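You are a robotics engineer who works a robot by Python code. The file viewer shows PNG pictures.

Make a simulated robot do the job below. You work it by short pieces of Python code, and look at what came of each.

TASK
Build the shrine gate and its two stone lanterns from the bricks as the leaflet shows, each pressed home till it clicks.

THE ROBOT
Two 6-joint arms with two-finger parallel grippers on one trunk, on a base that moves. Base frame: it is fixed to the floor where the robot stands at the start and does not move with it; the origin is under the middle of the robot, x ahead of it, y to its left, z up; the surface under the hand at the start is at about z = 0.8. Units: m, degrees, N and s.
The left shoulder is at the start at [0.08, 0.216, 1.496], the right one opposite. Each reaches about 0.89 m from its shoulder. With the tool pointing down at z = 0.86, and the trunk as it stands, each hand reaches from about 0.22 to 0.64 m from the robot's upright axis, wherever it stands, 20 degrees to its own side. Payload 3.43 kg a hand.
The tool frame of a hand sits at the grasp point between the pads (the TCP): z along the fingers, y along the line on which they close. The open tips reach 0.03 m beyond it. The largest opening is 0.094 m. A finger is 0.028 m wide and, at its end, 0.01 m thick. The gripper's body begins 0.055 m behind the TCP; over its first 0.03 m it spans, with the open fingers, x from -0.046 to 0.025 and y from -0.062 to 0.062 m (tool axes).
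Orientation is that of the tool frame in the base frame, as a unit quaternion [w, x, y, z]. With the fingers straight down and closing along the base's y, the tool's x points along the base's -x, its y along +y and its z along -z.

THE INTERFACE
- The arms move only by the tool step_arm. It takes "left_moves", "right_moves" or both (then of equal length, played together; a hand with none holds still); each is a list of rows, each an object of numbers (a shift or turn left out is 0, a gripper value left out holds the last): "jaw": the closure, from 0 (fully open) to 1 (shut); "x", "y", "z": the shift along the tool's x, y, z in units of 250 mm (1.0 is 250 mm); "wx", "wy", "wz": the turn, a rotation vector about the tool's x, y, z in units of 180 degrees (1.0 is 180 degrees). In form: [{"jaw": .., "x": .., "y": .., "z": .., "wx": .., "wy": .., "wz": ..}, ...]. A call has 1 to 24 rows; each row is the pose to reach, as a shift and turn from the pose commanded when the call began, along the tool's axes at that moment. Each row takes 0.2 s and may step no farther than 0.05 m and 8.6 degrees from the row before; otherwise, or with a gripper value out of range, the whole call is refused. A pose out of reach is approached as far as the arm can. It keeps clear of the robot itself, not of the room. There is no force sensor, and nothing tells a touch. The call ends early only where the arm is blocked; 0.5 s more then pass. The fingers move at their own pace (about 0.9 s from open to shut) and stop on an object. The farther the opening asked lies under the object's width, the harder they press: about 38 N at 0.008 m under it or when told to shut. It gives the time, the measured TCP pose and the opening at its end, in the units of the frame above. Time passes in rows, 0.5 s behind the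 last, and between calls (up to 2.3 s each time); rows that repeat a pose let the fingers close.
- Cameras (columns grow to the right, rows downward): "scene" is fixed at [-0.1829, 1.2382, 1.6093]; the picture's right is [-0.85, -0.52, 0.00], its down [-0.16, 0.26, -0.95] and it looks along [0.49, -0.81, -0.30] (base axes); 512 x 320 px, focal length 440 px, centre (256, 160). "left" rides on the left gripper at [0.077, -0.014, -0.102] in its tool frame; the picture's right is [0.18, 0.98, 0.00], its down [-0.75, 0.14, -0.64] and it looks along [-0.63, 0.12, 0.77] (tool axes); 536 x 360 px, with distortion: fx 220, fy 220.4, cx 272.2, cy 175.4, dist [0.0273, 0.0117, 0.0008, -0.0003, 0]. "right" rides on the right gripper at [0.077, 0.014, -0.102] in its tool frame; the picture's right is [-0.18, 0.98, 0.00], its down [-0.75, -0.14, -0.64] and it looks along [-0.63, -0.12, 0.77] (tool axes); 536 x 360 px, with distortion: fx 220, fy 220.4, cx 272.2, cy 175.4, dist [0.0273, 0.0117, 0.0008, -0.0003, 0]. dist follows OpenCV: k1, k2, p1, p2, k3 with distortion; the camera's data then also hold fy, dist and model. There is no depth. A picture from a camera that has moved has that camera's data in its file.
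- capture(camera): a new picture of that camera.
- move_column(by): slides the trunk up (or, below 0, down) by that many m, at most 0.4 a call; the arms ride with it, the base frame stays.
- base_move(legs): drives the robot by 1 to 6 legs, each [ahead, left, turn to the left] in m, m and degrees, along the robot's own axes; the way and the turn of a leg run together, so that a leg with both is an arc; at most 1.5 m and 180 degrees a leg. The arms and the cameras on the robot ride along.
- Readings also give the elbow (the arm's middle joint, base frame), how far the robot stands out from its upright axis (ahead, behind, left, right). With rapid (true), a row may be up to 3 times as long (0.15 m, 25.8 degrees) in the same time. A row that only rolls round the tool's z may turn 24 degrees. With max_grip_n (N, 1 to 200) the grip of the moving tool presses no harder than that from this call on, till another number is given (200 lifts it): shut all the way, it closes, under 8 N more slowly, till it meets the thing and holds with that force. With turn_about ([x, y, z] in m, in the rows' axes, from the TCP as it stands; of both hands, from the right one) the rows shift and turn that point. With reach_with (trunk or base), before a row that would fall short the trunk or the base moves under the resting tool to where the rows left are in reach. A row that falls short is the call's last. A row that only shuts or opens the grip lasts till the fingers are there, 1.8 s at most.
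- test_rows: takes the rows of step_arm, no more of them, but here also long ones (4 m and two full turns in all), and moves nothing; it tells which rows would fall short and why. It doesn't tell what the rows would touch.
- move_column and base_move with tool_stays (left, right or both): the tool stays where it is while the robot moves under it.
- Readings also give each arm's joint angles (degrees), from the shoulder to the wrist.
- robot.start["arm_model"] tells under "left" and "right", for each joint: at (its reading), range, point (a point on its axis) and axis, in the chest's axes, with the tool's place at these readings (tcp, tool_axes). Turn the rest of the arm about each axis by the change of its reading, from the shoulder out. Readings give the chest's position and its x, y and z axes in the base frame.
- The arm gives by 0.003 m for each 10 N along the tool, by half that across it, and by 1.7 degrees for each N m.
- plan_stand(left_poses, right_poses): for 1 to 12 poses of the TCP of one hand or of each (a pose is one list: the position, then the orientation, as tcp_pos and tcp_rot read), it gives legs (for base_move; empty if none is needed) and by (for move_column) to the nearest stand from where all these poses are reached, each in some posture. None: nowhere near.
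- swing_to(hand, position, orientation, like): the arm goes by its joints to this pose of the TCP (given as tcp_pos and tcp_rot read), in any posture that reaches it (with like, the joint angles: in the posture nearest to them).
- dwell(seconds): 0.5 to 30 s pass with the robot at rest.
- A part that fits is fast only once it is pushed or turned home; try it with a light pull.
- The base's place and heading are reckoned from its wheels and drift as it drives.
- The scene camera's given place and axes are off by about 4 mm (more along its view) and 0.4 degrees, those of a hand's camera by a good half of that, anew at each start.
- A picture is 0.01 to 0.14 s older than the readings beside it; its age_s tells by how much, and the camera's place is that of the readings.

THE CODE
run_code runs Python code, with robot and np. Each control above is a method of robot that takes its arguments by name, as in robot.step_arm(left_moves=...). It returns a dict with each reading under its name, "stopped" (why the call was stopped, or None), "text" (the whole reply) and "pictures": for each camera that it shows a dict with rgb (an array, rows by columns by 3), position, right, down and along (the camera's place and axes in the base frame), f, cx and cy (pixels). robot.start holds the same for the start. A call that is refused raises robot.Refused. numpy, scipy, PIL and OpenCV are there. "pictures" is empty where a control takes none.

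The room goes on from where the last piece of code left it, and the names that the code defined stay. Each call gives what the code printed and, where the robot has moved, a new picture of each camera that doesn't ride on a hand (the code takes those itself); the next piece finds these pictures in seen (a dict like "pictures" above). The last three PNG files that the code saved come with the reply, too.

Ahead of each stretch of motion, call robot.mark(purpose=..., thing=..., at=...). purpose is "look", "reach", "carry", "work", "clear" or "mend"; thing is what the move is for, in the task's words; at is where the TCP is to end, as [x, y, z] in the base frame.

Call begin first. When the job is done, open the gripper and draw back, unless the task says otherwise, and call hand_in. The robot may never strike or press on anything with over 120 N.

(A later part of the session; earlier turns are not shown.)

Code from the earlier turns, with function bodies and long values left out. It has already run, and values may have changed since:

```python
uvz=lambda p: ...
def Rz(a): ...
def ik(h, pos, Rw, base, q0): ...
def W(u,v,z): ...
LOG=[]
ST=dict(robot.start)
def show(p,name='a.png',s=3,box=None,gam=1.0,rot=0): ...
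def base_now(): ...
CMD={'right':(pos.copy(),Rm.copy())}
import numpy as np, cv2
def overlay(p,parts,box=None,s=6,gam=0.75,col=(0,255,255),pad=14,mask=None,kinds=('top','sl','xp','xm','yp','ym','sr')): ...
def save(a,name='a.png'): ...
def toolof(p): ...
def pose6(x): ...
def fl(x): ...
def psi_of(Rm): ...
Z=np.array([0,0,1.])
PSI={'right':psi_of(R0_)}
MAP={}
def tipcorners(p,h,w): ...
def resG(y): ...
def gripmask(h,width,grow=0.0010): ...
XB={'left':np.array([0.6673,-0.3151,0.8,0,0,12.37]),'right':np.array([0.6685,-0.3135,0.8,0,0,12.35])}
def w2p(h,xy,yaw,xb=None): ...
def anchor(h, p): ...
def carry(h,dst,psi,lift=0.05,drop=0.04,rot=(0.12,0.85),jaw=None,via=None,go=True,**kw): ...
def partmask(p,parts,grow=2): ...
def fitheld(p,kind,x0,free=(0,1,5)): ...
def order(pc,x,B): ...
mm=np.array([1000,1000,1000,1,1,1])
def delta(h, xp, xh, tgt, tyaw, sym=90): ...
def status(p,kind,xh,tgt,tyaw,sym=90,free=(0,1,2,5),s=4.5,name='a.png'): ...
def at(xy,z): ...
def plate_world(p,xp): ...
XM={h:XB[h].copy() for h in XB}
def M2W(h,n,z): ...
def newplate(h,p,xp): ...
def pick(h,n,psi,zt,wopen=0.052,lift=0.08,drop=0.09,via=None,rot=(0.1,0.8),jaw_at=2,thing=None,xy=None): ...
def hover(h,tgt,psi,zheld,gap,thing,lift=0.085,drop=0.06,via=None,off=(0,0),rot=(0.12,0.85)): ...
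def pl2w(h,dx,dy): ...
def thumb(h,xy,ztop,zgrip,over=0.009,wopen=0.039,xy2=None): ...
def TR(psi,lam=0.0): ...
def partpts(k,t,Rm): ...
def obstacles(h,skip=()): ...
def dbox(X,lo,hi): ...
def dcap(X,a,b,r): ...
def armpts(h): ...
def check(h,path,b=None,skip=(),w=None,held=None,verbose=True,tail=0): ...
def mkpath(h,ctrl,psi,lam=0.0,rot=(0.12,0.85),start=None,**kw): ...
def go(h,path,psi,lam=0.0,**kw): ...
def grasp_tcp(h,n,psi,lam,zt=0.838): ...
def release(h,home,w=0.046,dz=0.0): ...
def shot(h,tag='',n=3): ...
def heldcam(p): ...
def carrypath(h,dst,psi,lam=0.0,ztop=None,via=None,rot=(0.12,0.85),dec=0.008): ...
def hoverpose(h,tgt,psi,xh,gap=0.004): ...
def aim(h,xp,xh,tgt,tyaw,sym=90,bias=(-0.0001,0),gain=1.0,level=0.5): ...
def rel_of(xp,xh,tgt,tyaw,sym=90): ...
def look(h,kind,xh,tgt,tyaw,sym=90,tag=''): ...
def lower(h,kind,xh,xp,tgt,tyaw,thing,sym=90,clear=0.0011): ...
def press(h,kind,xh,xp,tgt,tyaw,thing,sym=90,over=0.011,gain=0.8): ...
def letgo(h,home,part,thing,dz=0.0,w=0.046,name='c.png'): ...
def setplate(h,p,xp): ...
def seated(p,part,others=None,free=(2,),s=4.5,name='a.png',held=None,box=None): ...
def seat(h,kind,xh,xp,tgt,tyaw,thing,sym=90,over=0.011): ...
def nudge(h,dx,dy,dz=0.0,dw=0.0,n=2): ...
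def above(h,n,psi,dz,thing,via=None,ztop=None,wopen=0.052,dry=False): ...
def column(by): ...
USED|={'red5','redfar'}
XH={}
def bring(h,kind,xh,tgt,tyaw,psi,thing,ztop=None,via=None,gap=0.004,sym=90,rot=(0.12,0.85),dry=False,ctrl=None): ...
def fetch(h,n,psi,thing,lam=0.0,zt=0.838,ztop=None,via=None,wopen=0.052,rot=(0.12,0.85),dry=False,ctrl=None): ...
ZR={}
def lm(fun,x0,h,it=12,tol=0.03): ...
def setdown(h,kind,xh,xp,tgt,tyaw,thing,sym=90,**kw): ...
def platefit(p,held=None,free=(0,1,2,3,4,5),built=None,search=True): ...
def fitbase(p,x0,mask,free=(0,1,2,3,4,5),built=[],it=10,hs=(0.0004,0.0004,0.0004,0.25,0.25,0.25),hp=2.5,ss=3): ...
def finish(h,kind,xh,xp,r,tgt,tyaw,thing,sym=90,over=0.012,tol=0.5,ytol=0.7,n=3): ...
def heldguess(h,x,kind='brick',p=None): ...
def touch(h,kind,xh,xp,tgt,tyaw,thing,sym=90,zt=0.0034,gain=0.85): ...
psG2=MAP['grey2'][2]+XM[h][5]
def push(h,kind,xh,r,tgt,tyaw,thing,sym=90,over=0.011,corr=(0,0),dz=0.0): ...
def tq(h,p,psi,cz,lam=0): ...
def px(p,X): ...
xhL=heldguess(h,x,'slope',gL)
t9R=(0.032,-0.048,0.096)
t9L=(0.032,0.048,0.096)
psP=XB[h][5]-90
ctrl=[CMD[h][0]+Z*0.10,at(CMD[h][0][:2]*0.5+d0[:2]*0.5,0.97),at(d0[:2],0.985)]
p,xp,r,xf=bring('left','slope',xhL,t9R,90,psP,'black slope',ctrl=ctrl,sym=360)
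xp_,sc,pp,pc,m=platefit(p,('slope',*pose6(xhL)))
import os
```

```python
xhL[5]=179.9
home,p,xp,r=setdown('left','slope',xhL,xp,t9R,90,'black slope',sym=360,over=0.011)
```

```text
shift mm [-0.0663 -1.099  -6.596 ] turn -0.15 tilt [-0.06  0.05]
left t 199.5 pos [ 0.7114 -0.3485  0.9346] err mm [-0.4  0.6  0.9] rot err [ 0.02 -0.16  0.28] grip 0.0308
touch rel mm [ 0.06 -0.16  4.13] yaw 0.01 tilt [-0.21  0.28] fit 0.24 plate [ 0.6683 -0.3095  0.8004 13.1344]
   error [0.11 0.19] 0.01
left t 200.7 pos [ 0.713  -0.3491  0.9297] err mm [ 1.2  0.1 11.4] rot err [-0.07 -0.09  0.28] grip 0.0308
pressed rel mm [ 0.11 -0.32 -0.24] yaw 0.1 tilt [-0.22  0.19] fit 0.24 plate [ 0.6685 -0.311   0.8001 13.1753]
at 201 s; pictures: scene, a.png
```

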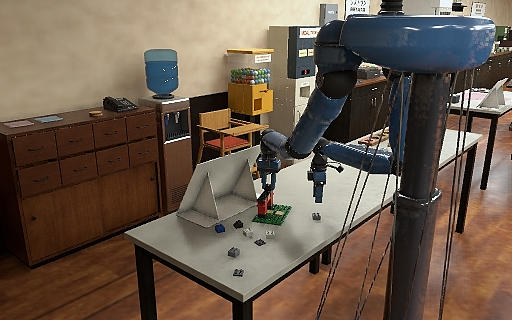

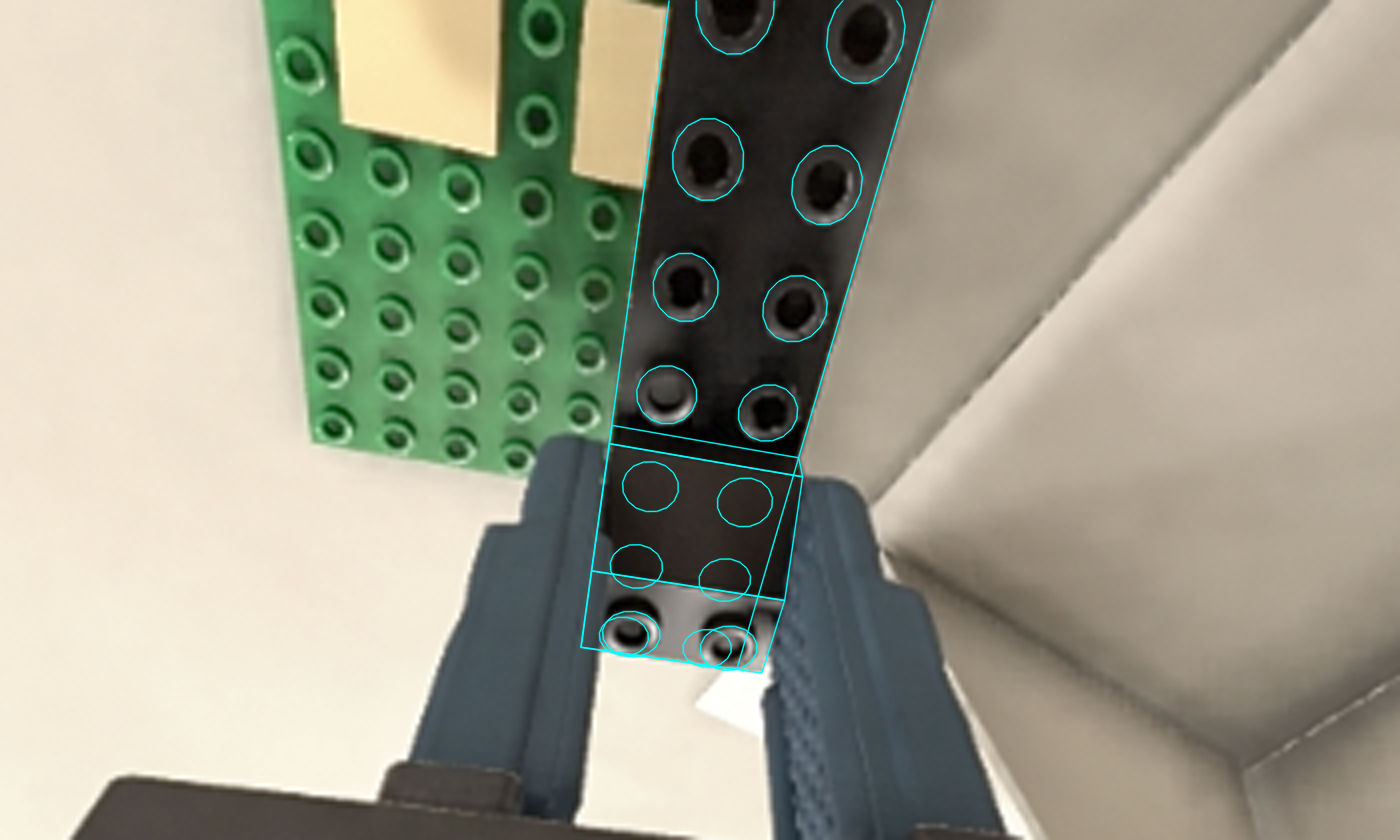

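```python
slR=('slope',np.array(t9R),Rz(90))
o=letgo('left',home,slR,'black slope',dz=0.0003)
h='left';psS=MAP['slope2'][2]+XM[h][5];tg=grasp_tcp(h,'slope2',psS,0,0.834)
ctrl=[CMD[h][0]+Z*0.07,at(CMD[h][0][:2]*0.5+tg[:2]*0.5-[0.02,0],0.985),at(tg[:2],0.97)]
path=fetch(h,'slope2',psS,'black slope',zt=0.834,ctrl=ctrl,wopen=0.05,rot=(0.1,0.8),dry=True)
for p,Rm,j in path: print(uvz(p).round(3),round(psi_of(Rm)),j)
```

```text
left t 201.7 pos [ 0.7123 -0.348   0.9315] err mm [0.5 1.2 1.9] rot err [-0.07 -0.09  0.28] grip 0.0458
seated slope height over home mm 0.23 fit 0.24 | tcp in plate [ 32.  -46.9 131.1] 0.25
plate [ 0.6694 -0.3093 13.1627]
rows 23 q4 min 58.0 q6 max 104.1 q7 77.0 | near: [(('finger', 'built'), 7, 0), (('body', 'built'), 17, 21), (('finger', 'white1'), 25, 21), (('arm', 'arm'), 35, 0), (('body', 'stand'), 42, 0)]
[ 0.761 -0.217  0.947] -77 None
[ 0.758 -0.203  0.964] -73 None
[ 0.755 -0.189  0.971] -65 0.46808510638297873
[ 0.753 -0.175  0.974] -57 0.46808510638297873
[ 0.752 -0.161  0.976] -49 0.46808510638297873
[ 0.75  -0.147  0.976] -41 0.46808510638297873
[ 0.749 -0.134  0.975] -33 0.46808510638297873
[ 0.748 -0.121  0.973] -24 0.46808510638297873
[ 0.747 -0.109  0.97 ] -16 0.46808510638297873
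[ 0.746 -0.097  0.966] -8 0.46808510638297873
[ 0.745 -0.085  0.962] 0 0.46808510638297873
[ 0.745 -0.074  0.957] 8 0.46808510638297873
[ 0.745 -0.063  0.951] 16 0.46808510638297873
[ 0.745 -0.052  0.944] 24 0.46808510638297873
[ 0.745 -0.042  0.936] 32 0.46808510638297873
[ 0.745 -0.033  0.926] 40 0.46808510638297873
[ 0.745 -0.024  0.914] 48 0.46808510638297873
[ 0.745 -0.017  0.9  ] 55 0.46808510638297873
[ 0.746 -0.01   0.879] 59 0.46808510638297873
[ 0.746 -0.006  0.856] 59 0.46808510638297873
[ 0.746 -0.006  0.84 ] 59 0.46808510638297873
[ 0.746 -0.006  0.832] 59 0.46808510638297873
[ 0.746 -0.006  0.832] 59 1.0
at 202 s; pictures: scene, c.png
```

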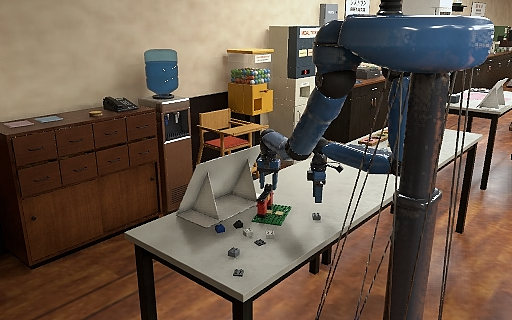

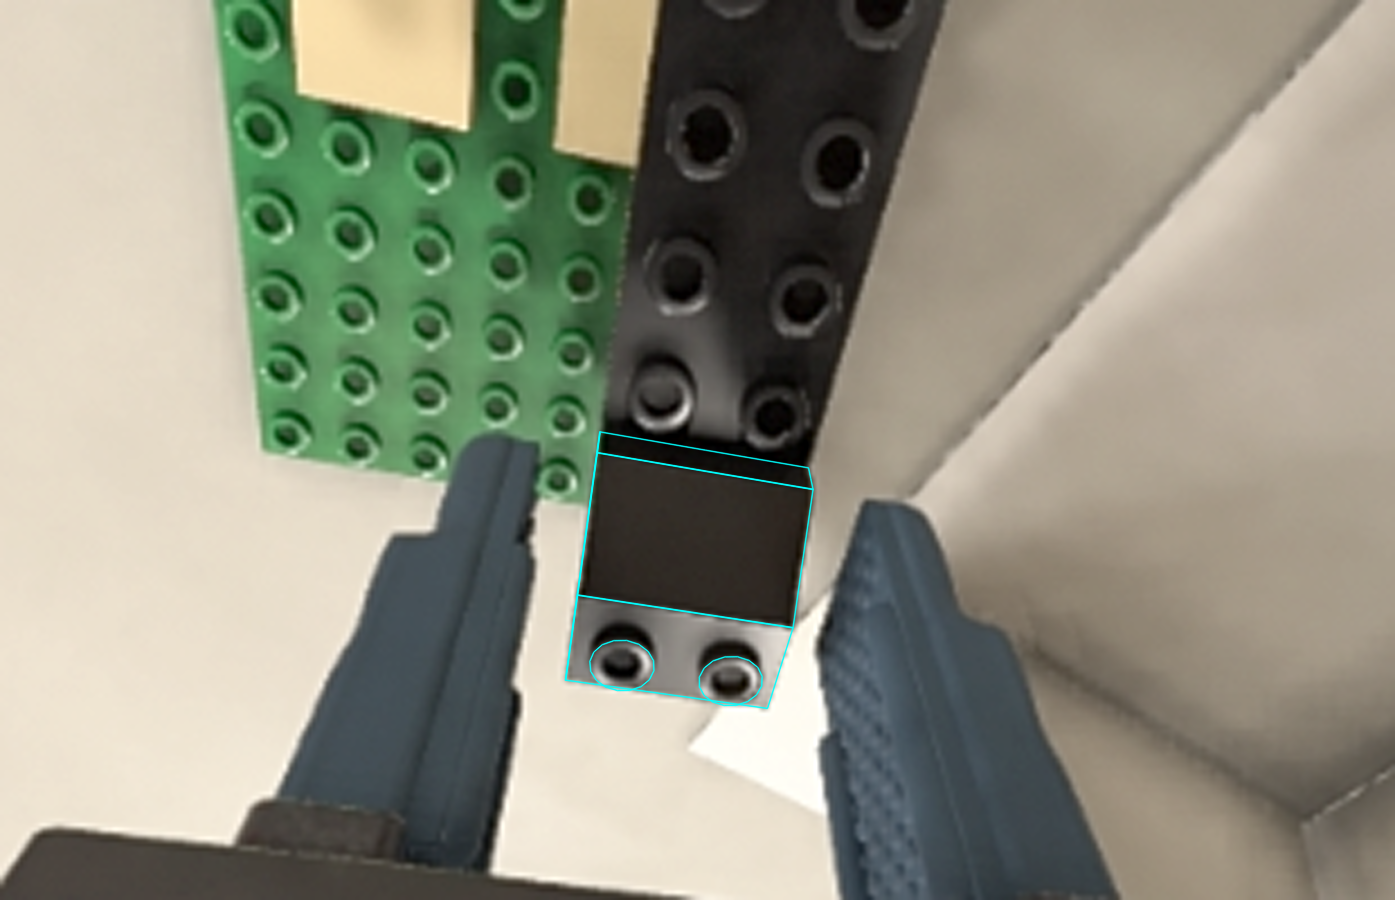

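```python
h='left';psS=MAP['slope2'][2]+XM[h][5]-180;tg=grasp_tcp(h,'slope2',psS,0,0.834)
ctrl=[CMD[h][0]+Z*0.07,at(CMD[h][0][:2]*0.5+tg[:2]*0.5-[0.02,0],0.98),at(tg[:2],0.97)]
path=fetch(h,'slope2',psS,'black slope',zt=0.834,ctrl=ctrl,wopen=0.05,rot=(0.15,0.8),dry=True)
for p,Rm,j in path: print(uvz(p).round(3),round(psi_of(Rm)),j)
# the carry that would follow
sv=(CMD[h],PSI[h],ST['left_joint angles']);CMD[h]=(tg,TR(psS));PSI[h]=psS
ST['left_joint angles']=ik(h,tg,TR(psS),base_now(),sv[2])[0].tolist()
xg=np.array([0.0005,0,-0.034,0,0,180]);psP=XB[h][5]+90;d0=hoverpose(h,t9L,psP,xg);USED.add('slope2')
ctrl2=[tg+Z*0.15,at(tg[:2]*0.6+d0[:2]*0.4-[0.03,0],0.98),at(d0[:2],0.985)]
path=bring(h,'slope',xg,t9L,-90,psP,'black slope',ctrl=ctrl2,sym=360,rot=(0.1,0.88),dry=True)
for p,Rm,j in path[::2]: print(uvz(p).round(3),round(psi_of(Rm)),j)
USED.discard('slope2');CMD[h],PSI[h],ST['left_joint angles']=sv
```

```text
rows 13 q4 min 57.0 q6 max 103.7 q7 -103.0 | near: [(('finger', 'built'), 7, 0), (('finger', 'white1'), 25, 11), (('arm', 'arm'), 34, 0), (('body', 'stand'), 42, 0), (('body', 'built'), 46, 10)]
[ 0.761 -0.218  0.945] -77 None
[ 0.757 -0.196  0.967] -78 None
[ 0.751 -0.157  0.974] -84 0.46808510638297873
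[ 0.748 -0.122  0.971] -92 0.46808510638297873
[ 0.746 -0.09   0.962] -99 0.46808510638297873
[ 0.745 -0.062  0.949] -106 0.46808510638297873
[ 0.745 -0.037  0.929] -114 0.46808510638297873
[ 0.745 -0.018  0.902] -120 0.46808510638297873
[ 0.746 -0.009  0.875] -121 0.46808510638297873
[ 0.746 -0.006  0.854] -121 0.46808510638297873
[ 0.746 -0.006  0.84 ] -121 0.46808510638297873
[ 0.746 -0.006  0.832] -121 0.46808510638297873
[ 0.746 -0.006  0.832] -121 1.0
rows 33 q4 min 65.0 q6 max 107.9 q7 137.0 | near: [(('held', 'built'), 26, 30), (('finger', 'built'), 33, 30), (('finger', 'white1'), 33, 0), (('body', 'built'), 46, 0), (('held', 'blue'), 50, 0)]
[ 0.746 -0.006  0.85 ] -121 None
[ 0.741 -0.015  0.911] -115 None
[ 0.736 -0.027  0.937] -99 None
[ 0.732 -0.038  0.951] -83 None
[ 0.729 -0.049  0.961] -67 None
[ 0.727 -0.059  0.968] -51 None
[ 0.725 -0.069  0.972] -34 None
[ 0.724 -0.079  0.975] -18 None
[ 0.723 -0.088  0.977] -2 None
[ 0.722 -0.097  0.979] 14 None
[ 0.722 -0.105  0.979] 30 None
[ 0.722 -0.112  0.978] 46 None
[ 0.722 -0.119  0.976] 62 None
[ 0.723 -0.125  0.973] 78 None
[ 0.723 -0.129  0.967] 93 None
[ 0.723 -0.131  0.96 ] 103 None
[ 0.724 -0.132  0.937] 103 None
at 202 s; pictures: none, as the robot has not moved
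```

```python
h='left'
x,gL=fetch(h,'slope2',psS,'black slope',zt=0.834,ctrl=ctrl,wopen=0.05,rot=(0.15,0.8));XH[h]=x
xhL=heldguess(h,x,'slope',gL)
```

```text
rows 13 q4 min 57.0 q6 max 103.7 q7 -103.0 | near: [(('finger', 'built'), 7, 0), (('finger', 'white1'), 25, 11), (('arm', 'arm'), 34, 0), (('body', 'stand'), 42, 0), (('body', 'built'), 46, 10)]
left t 205.4 pos [ 0.7342 -0.1345  0.8332] err mm [0.4 0.7 0.7] rot err [ 0.04  0.16 -0.28] grip 0.0304
held free [ -0.2585  -0.0197 -34.055    0.       0.     180.3584] 0.41 z by readings 33.94
held taken as [ -0.7031  -0.1094 -33.3963   0.       0.     180.08  ]
at 205 s; pictures: scene, b.png
```

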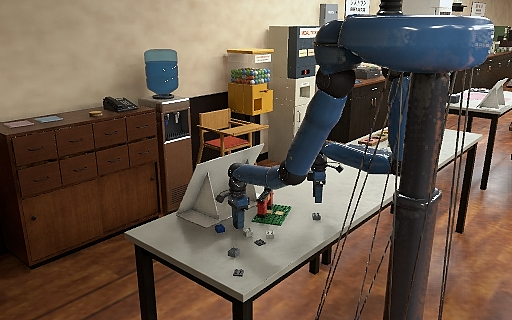

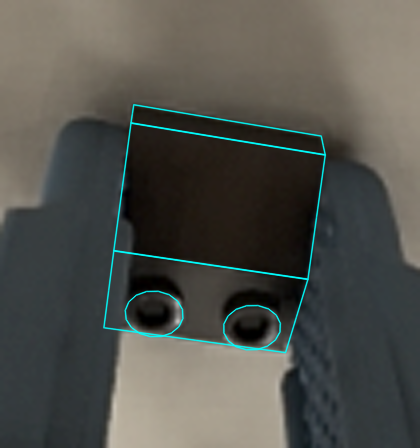

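```python
h='left';xhL[5]=180.0;psP=XB[h][5]+90;d0=hoverpose(h,t9L,psP,xhL);tg=CMD[h][0]
ctrl2=[tg+Z*0.15,at(tg[:2]*0.6+d0[:2]*0.4-[0.03,0],0.98),at(d0[:2],0.985)]
p,xp,r,xf=bring(h,'slope',xhL,t9L,-90,psP,'black slope',ctrl=ctrl2,sym=360,rot=(0.1,0.88))
xp_,sc,pp,pc,m=platefit(p,('slope',*pose6(xhL)))
save(overlay(pc,[q for q in pp if q[0]=='beam'][-1:]+[('slope',*pose6(xhL))],box=(100,10,450,220),s=4))
```

```text
rows 33 q4 min 65.0 q6 max 107.9 q7 137.0 | near: [(('held', 'built'), 26, 30), (('finger', 'built'), 30, 30), (('finger', 'white1'), 41, 0), (('body', 'built'), 46, 0), (('held', 'blue'), 50, 0)]
left t 212.8 pos [ 0.69   -0.2533  0.937 ] err mm [0.7 1.3 0.7] rot err [ 0.23  0.11 -0.09] grip 0.0304
held over plate [  0.064   -0.2182 -34.6196   0.       0.     180.2946] 0.39 before [ -0.7031  -0.1094 -33.3963   0.       0.     180.    ]
hover rel mm [-1.13  3.47  6.37] yaw 0.2 tilt [-0.05  0.31] fit 0.23 plate [ 0.6703 -0.3112  0.7999 13.1386]
at 213 s; pictures: scene, a.png
```

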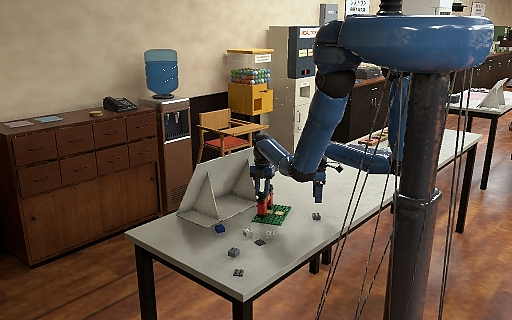

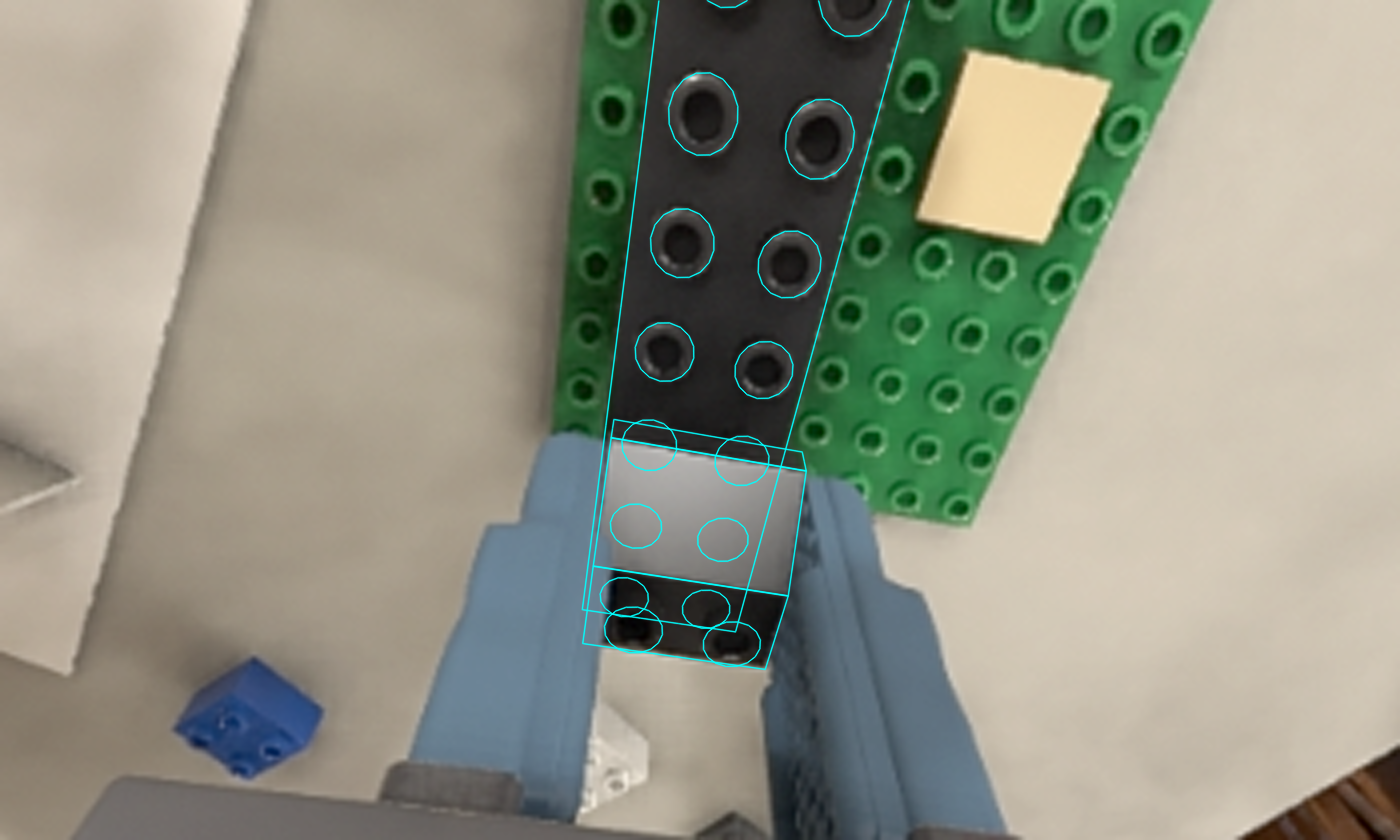

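```python
x0=xhL.copy();x0[0]=-0.00045;x0[2]=-0.0338
x1=fitheld(p,'slope',x0)[0];x2=fitheld(gL,'slope',x0)[0];print(x1*mm,x2*mm)
xhL=(x1+x2)/2;xhL[5]=180.15
home,p,xp,r=touch('left','slope',xhL,xp,t9L,-90,'black slope',sym=360,gain=0.95,zt=0.004)
```

```text
[ -0.4779  -0.4123 -33.8      0.       0.     180.1263] [ -0.4724  -0.03   -33.8      0.       0.     180.4117]
  shift mm [ 1.6939 -2.1189 -7.183 ] turn -0.05 tilt [-0.05  0.31]
left t 213.6 pos [ 0.691  -0.2556  0.9339] err mm [-0.   1.2  0.8] rot err [ 0.23  0.11 -0.13] grip 0.0304
touch rel mm [-0.37  1.1   4.28] yaw 0.02 tilt [0.01 0.25] fit 0.26 plate [ 0.6723 -0.3119  0.801  13.1109]
at 214 s; pictures: scene
```

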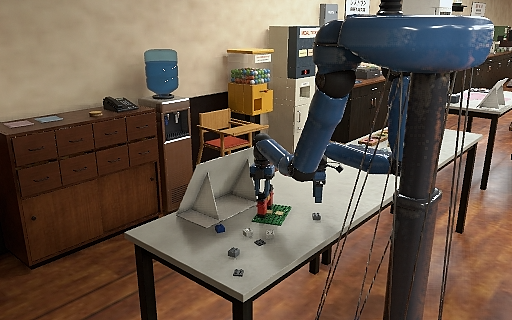

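```python
home,p,xp,r=finish('left','slope',xhL,xp,r,t9L,-90,'black slope',sym=360,over=0.011)
```

```text
error [-0.42  0.75] 0.02
left t 214.2 pos [ 0.6915 -0.2561  0.9344] err mm [-0.   1.2  1.3] rot err [ 0.23  0.11 -0.13] grip 0.0304
slid rel mm [-0.08  0.73  4.74] yaw -0.01 tilt [-0.06  0.18] fit 0.25 plate [ 0.6714 -0.3113  0.8005 13.2083]
   error [-0.13  0.18] -0.01
left t 215.4 pos [ 0.6913 -0.2564  0.9296] err mm [-0.3  0.9 12.5] rot err [ 0.16  0.02 -0.13] grip 0.0304
pressed rel mm [ 0.09  0.65 -0.28] yaw 0.03 tilt [0.14 0.1 ] fit 0.25 plate [ 0.6704 -0.3108  0.8009 13.1713]
at 215 s; pictures: scene, a.png
```

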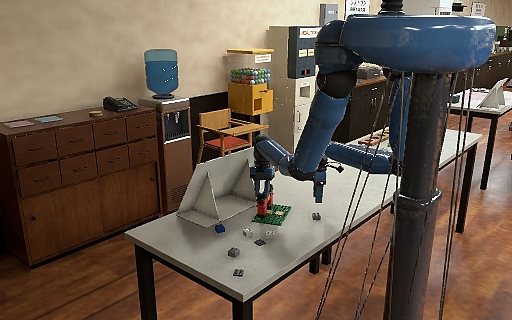

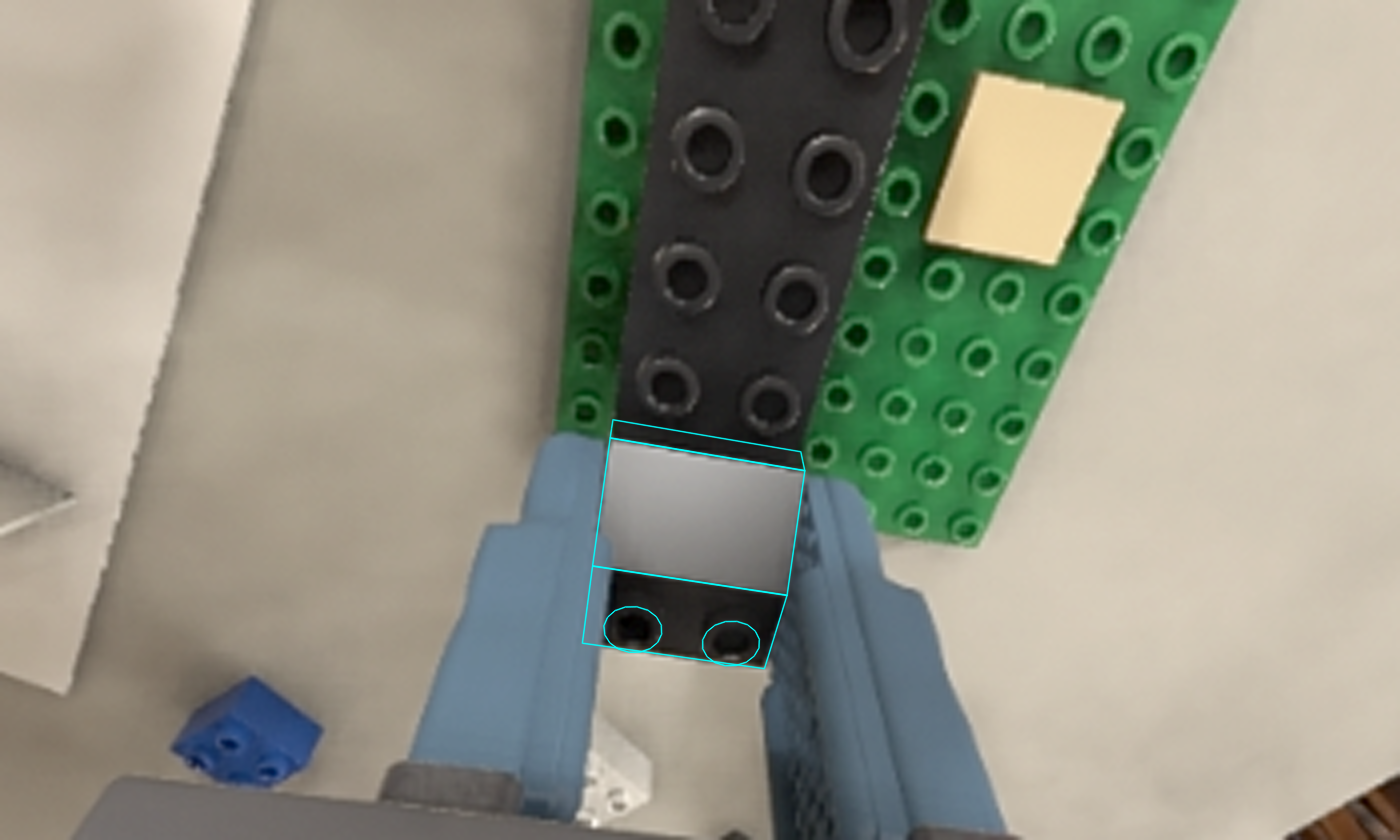

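```python
slL=('slope',np.array(t9L),Rz(-90))
xb_old=XB['left'].copy()
o=letgo('left',home,slL,'black slope',dz=0.0003)
h='left';psG=MAP['grey1'][2]+XM[h][5];tg=grasp_tcp(h,'grey1',psG,0,0.838)
ctrl=[CMD[h][0]+Z*0.07,at(CMD[h][0][:2]*0.6+tg[:2]*0.4,0.975),at(tg[:2],0.93)]
path=fetch(h,'grey1',psG,'grey brick',ctrl=ctrl,wopen=0.05,rot=(0.15,0.85),dry=True)
for p,Rm,j in path: print(uvz(p).round(3),round(psi_of(Rm)),j)
```

```text
left t 216.4 pos [ 0.6926 -0.2564  0.9288] err mm [1.  0.9 0.4] rot err [ 0.23  0.11 -0.13] grip 0.0459
seated slope height over home mm 0.55 fit 0.38 | tcp in plate [ 31.9  49.1 128.2] 0.28
plate [ 0.6706 -0.312  13.1734]
rows 19 q4 min 80.0 q6 max 109.4 q7 -6.0 | near: [(('finger', 'built'), 6, 0), (('finger', 'dg2'), 68, 17), (('finger', 'dg1'), 71, 17), (('arm', 'arm'), 76, 0), (('body', 'stand'), 78, 0)]
[ 0.724 -0.13   0.945] 103 None
[ 0.714 -0.105  0.963] 102 None
[ 0.701 -0.074  0.968] 94 0.46808510638297873
[ 0.69  -0.047  0.967] 86 0.46808510638297873
[ 0.679 -0.021  0.964] 79 0.46808510638297873
[0.669 0.004 0.959] 71 0.46808510638297873
[0.66  0.028 0.954] 63 0.46808510638297873
[0.65  0.05  0.947] 55 0.46808510638297873
[0.642 0.071 0.94 ] 47 0.46808510638297873
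[0.633 0.091 0.932] 39 0.46808510638297873
[0.626 0.11  0.923] 31 0.46808510638297873
[0.618 0.128 0.913] 24 0.46808510638297873
[0.612 0.143 0.902] 16 0.46808510638297873
[0.607 0.156 0.89 ] 9 0.46808510638297873
[0.603 0.164 0.878] 3 0.46808510638297873
[0.601 0.17  0.859] 2 0.46808510638297873
[0.6   0.171 0.844] 2 0.46808510638297873
[0.6   0.171 0.836] 2 0.46808510638297873
[0.6   0.171 0.836] 2 1.0
at 216 s; pictures: scene, c.png
```

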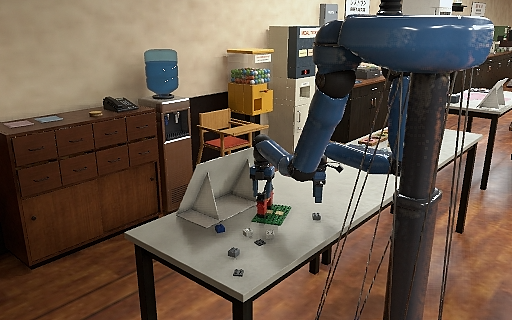

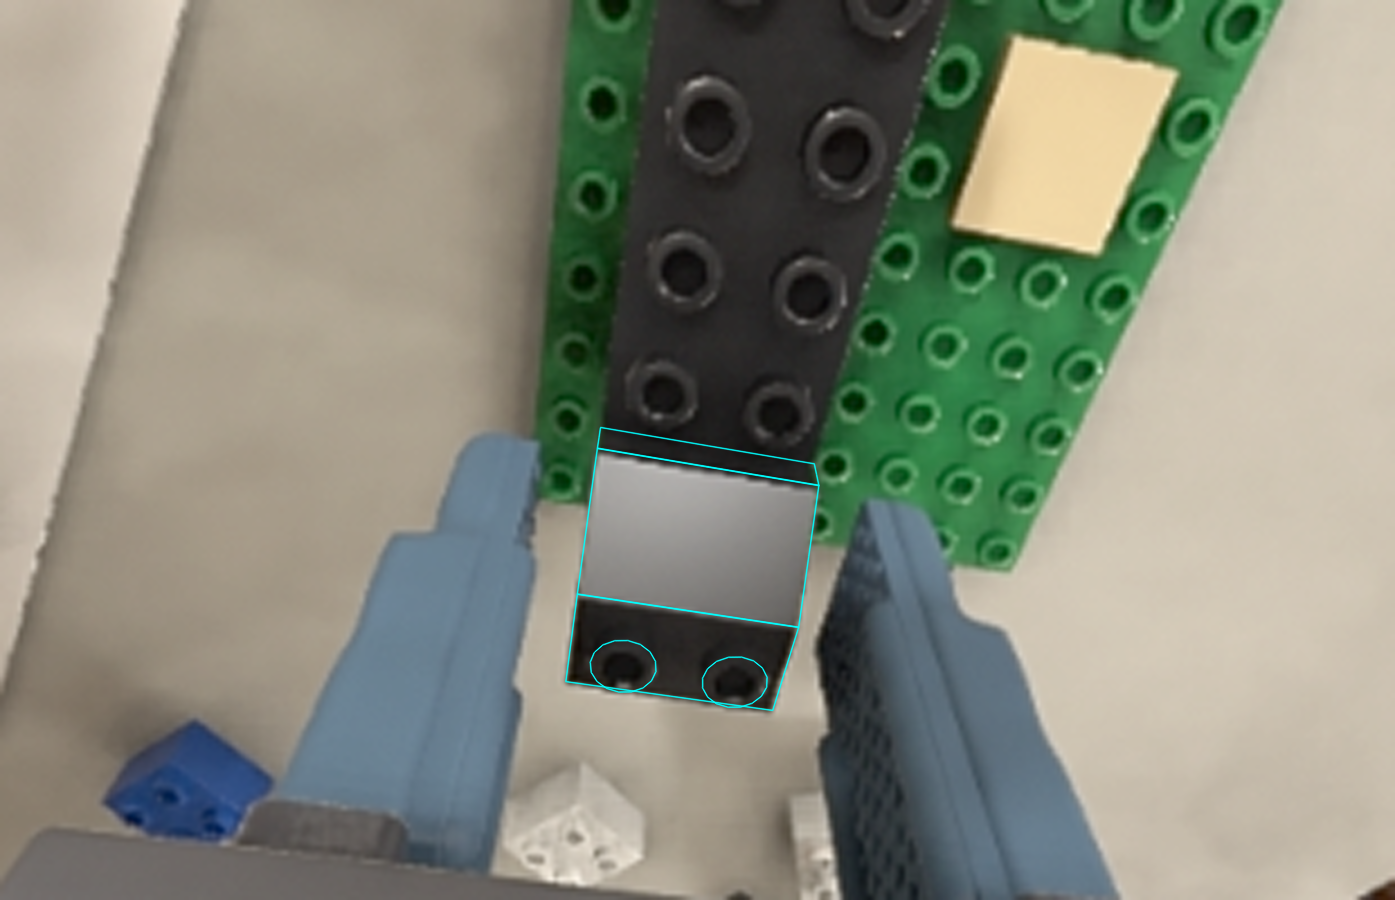

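```python
h='left';XB['left']=xb_old   # the estimate taken with the hand turned round carries the camera's offset
x,gL=fetch(h,'grey1',psG,'grey brick',ctrl=ctrl,wopen=0.05,rot=(0.15,0.85));XH[h]=x
xhL=heldguess(h,x,'brick',gL)
h='right';p=shot(h,'over grey2');zr=(toolof(p)[0][2]+ST[h+'_tcp_pos'][2])/2-0.8
x,sc,pt=fitheld(p,'brick',[0,0,-zr,0,0,0],(0,1,2,5));print('grey2 under right hand',x*mm,sc,zr,CMD[h][0],ST['right_tcp_pos'])
save(overlay(heldcam(p),[pt],s=5,pad=25),'c.png')
```

```text
rows 19 q4 min 80.0 q6 max 109.4 q7 -6.0 | near: [(('finger', 'built'), 6, 0), (('finger', 'dg2'), 68, 17), (('finger', 'dg1'), 71, 17), (('arm', 'arm'), 76, 0), (('body', 'stand'), 78, 0)]
left t 221.2 pos [0.6205 0.0674 0.8385] err mm [-0.5  2.9  2. ] rot err [-0.    0.11  0.04] grip 0.0302
held free [  1.483   -0.0947 -37.9807   0.       0.      -0.1659] 0.5 z by readings 37.97
held taken as [  1.1133  -0.2175 -37.3749   0.       0.       0.08  ]
grey2 under right hand [  -0.5784    1.096  -118.2543    0.        0.        0.5064] 0.27231911815720944 0.11737226065358386 [ 0.4891 -0.3701  0.921 ] [0.4903, -0.3722, 0.918]
at 221 s; pictures: scene, b.png, c.png
```

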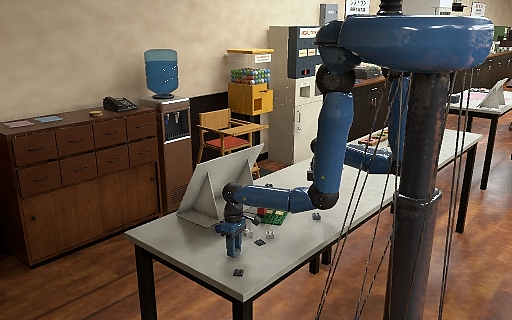

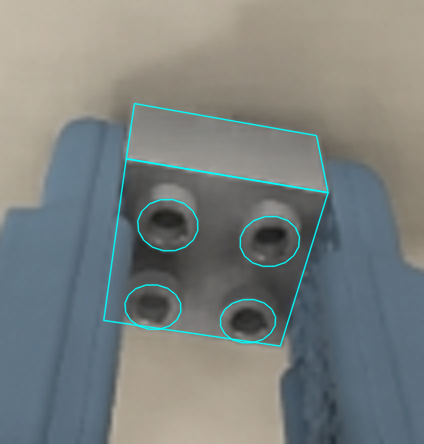

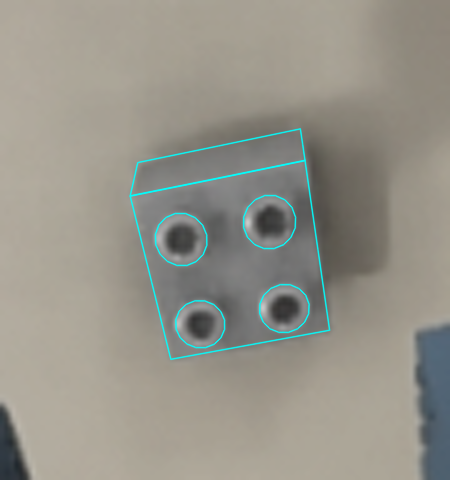

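```python
h='right';p0=CMD[h][0];tg=at(p0[:2],0.841)+Rz(psG2)@[-0.0005,0.001,0]
path=mkpath(h,[p0,(p0+tg)/2,tg],psG2,0,dec=0.010)+[(tg,TR(psG2),1.0)]
assert check(h,path,skip=('grey2',))
robot.mark(purpose='reach',thing='grey brick',at=fl(tg))
go(h,path,psG2,0);USED.add('grey2')
def aftergrip(h,kind,yw=0):
    p=shot(h,'grip');zr=(toolof(p)[0][2]+ST[h+'_tcp_pos'][2])/2-0.8;ZR[h]=zr
    x,sc,pt=fitheld(p,kind,[0,0,-zr,0,0,yw],(0,1,2,5));print('held free',x*mm,round(sc,2),'z by readings',round(zr*1000,2));XH[h]=x
    save(overlay(heldcam(p),[pt],s=4,pad=25),'b.png');return x,p
x,gR=aftergrip(h,'brick');xhR=heldguess(h,x,'brick',gR)
t10R=(-0.048,-0.08,0.0064);t10L=(-0.048,0.08,0.0064);psP=XB[h][5]
path=bring(h,'brick',xhR,t10R,0,psP,'grey brick',ztop=0.89,dry=True)
for p,Rm,j in path: print(uvz(p).round(3),round(psi_of(Rm)),j)
```

```text
rows 6 q4 min 102.0 q6 max 101.1 q7 -23.0 | near: [(('finger', 'built'), 122, 4), (('body', 'built'), 122, 4), (('body', 'white2'), 183, 4), (('finger', 'white2'), 203, 4), (('body', 'stand'), 245, 4)]
right t 223.5 pos [ 0.4887 -0.3716  0.8385] err mm [ 0.5 -2.1 -2.5] rot err [-0.03  0.11  0.09] grip 0.0305
held free [  0.8421  -0.0751 -38.6852   0.       0.      -0.3199] 0.56 z by readings 38.19
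held taken as [  0.3889  -0.0529 -37.8383   0.       0.      -0.1   ]
rows 8 q4 min 78.0 q6 max 97.3 q7 -12.0 | near: [(('body', 'built'), 19, 7), (('finger', 'built'), 43, 5), (('held', 'built'), 46, 4), (('body', 'stand'), 124, 7), (('held', 'stand'), 146, 5)]
[ 0.546 -0.279  0.857] 31 None
[ 0.566 -0.28   0.879] 27 None
[ 0.606 -0.281  0.885] 21 None
[ 0.641 -0.281  0.883] 17 None
[ 0.669 -0.282  0.878] 14 None
[ 0.689 -0.283  0.871] 13 None
[ 0.7   -0.283  0.862] 13 None
[ 0.702 -0.283  0.856] 13 None
at 224 s; pictures: scene, b.png
```

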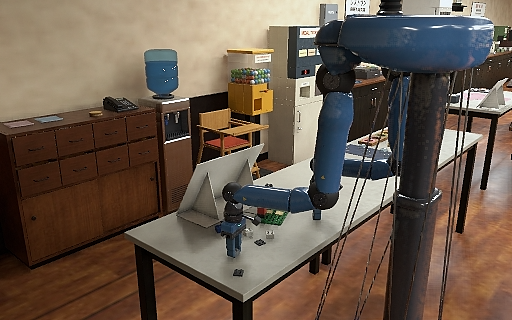

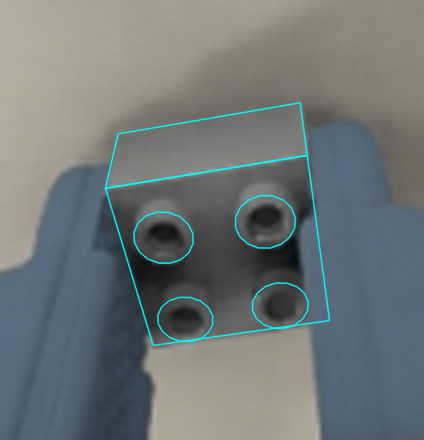

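```python
p,xp,r,xf=bring('right','brick',xhR,t10R,0,psP,'grey brick',ztop=0.895)
xp_,sc,pp,pc,m=platefit(p,('brick',*pose6(xhR)))
save(overlay(pc,pp[:1]+[('brick',*pose6(xhR))],box=(100,60,536,290),s=3.5))
```

```text
rows 8 q4 min 78.0 q6 max 98.1 q7 -12.0 | near: [(('body', 'built'), 19, 7), (('finger', 'built'), 44, 5), (('held', 'built'), 48, 4), (('body', 'stand'), 124, 7), (('held', 'stand'), 145, 5)]
right t 225.4 pos [ 0.6419 -0.4048  0.8523] err mm [-0.  -4.3 -3.3] rot err [0.2  0.25 0.2 ] grip 0.0305
held over plate [  1.2401  -0.1464 -39.0599   0.       0.      -0.3077] 0.57 before [  0.3889  -0.0529 -37.8383   0.       0.      -0.1   ]
hover rel mm [-0.18 -4.76  5.1 ] yaw -0.05 tilt [-0.41 -0.37] fit 0.31 plate [ 0.6717 -0.3115  0.8003 13.1317]
at 225 s; pictures: scene, a.png
```

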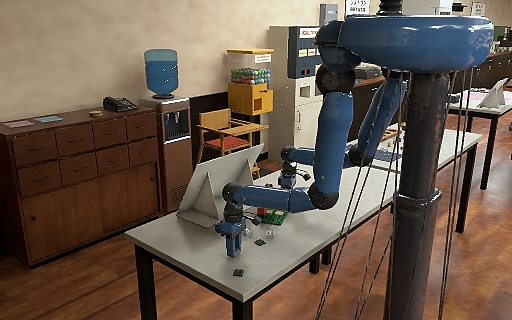

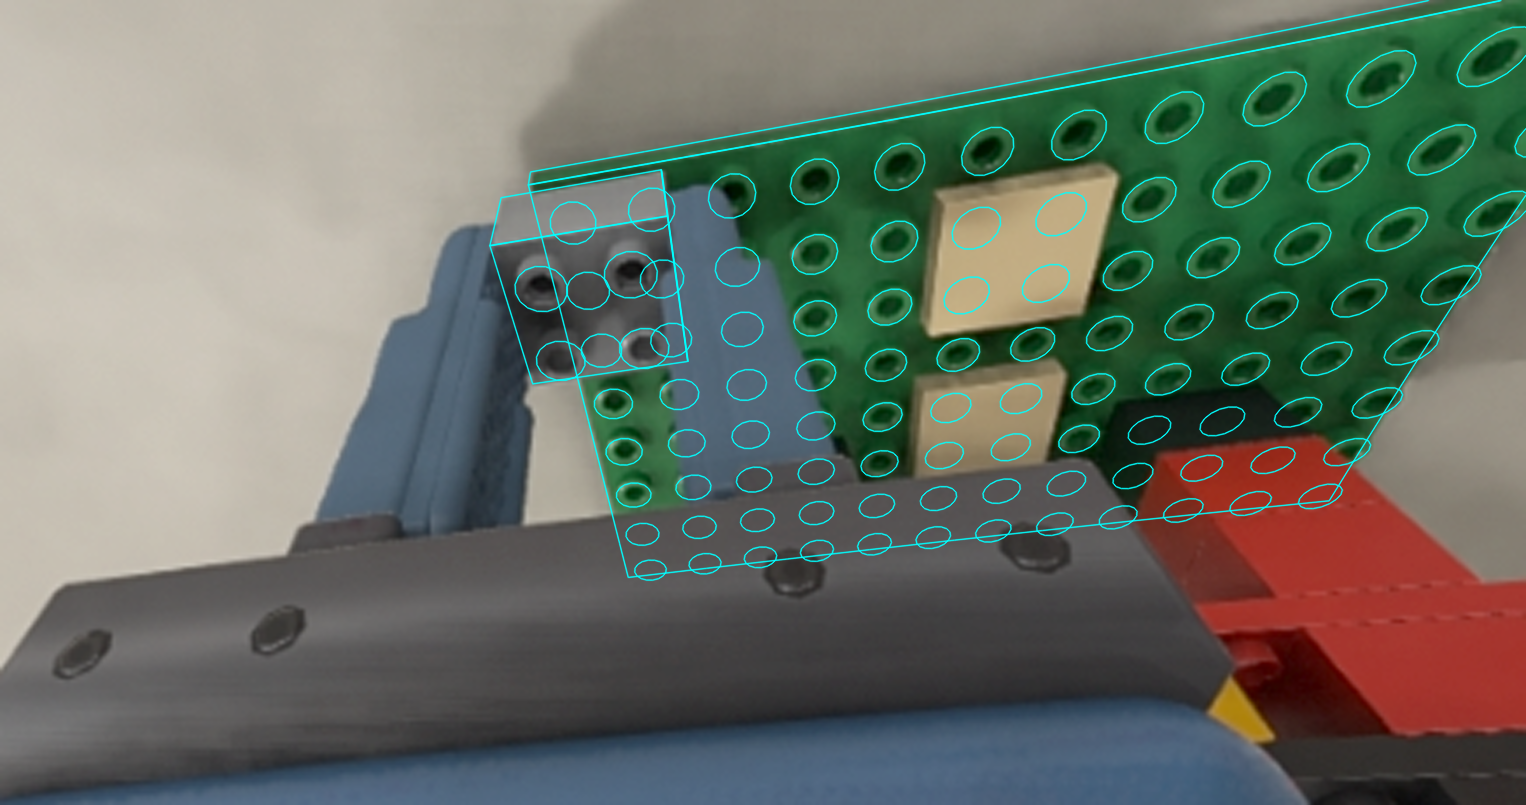

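```python
home,p,xp,r=touch('right','brick',xhR,xp,t10R,0,'grey brick',gain=0.92,zt=0.004)
```

```text
shift mm [-0.0027  4.3262 -6.3274] turn -0.15 tilt [-0.41 -0.37]
right t 226.5 pos [ 0.6414 -0.3988  0.8502] err mm [-0.5 -2.6 -3.1] rot err [ 0.09  0.24 -0.12] grip 0.0305
touch rel mm [-0.01  0.25  4.72] yaw -0.35 tilt [-0.29 -0.29] fit 0.32 plate [ 0.6703 -0.3115  0.8002 13.1823]
at 226 s; pictures: scene
```

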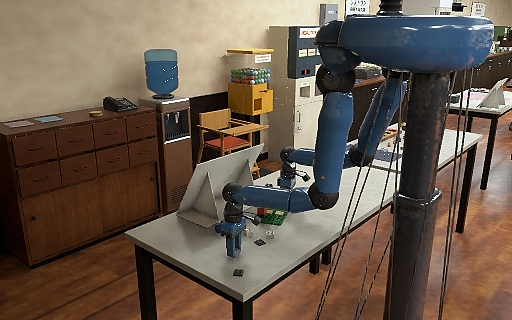

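```python
home,p,xp,r=finish('right','brick',xhR,xp,r,t10R,0,'grey brick',over=0.011)
```

```text
error [-0.23  0.37] -0.35
right t 227.6 pos [ 0.6428 -0.3994  0.8446] err mm [ 0.7 -3.   7.3] rot err [ 0.1   0.13 -0.12] grip 0.0305
pressed rel mm [ 0.19  0.1  -0.96] yaw -0.3 tilt [-0.2  -0.15] fit 0.32 plate [ 0.671  -0.3101  0.8007 13.1297]
at 228 s; pictures: scene, a.png
```

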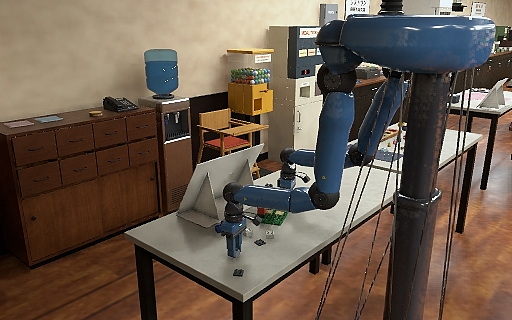

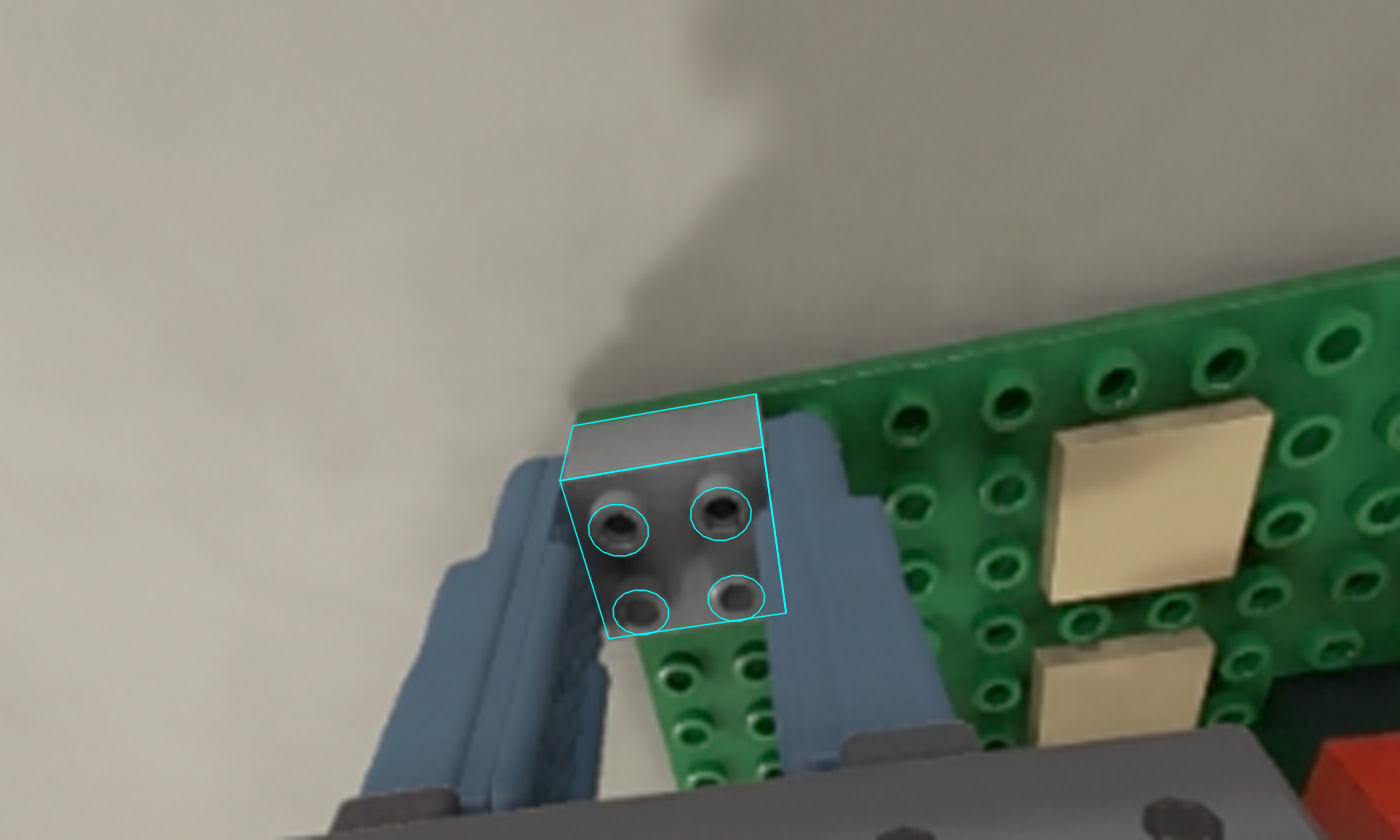

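```python
gyR=('brick',np.array(t10R),np.eye(3))
o=letgo('right',home,gyR,'grey brick',dz=0.0)
h='right';p0=CMD[h][0];dst=W(0.585,-0.46,0.90)
path=mkpath(h,[p0,p0+Z*0.06,at(p0[:2]*0.6+dst[:2]*0.4,0.90),dst],10,0,dec=0.018)
ok=check(h,path)
for p,Rm,j in path: print(uvz(p).round(3),round(psi_of(Rm)),j)
pathR=path;dstR=dst
```

```text
right t 228.7 pos [ 0.6424 -0.3992  0.8454] err mm [ 0.3 -2.8 -2.9] rot err [ 0.1   0.13 -0.12] grip 0.0465
seated brick height over home mm -0.11 fit 0.55 | tcp in plate [-48.5 -79.9  44.4] 0.34
plate [ 0.6723 -0.3098 13.1282]
rows 7 q4 min 80.0 q6 max 100.0 q7 -38.0 | near: [(('finger', 'built'), 12, 0), (('body', 'built'), 22, 0), (('body', 'stand'), 128, 0), (('finger', 'stand'), 138, 0), (('body', 'white2'), 223, 0)]
[ 0.7   -0.281  0.866] 13 None
[ 0.686 -0.303  0.889] 12 None
[ 0.662 -0.34   0.898] 11 None
[ 0.638 -0.377  0.9  ] 10 None
[ 0.614 -0.415  0.9  ] 10 None
[ 0.595 -0.445  0.9  ] 10 None
[ 0.585 -0.46   0.9  ] 10 None
at 229 s; pictures: scene, c.png
```

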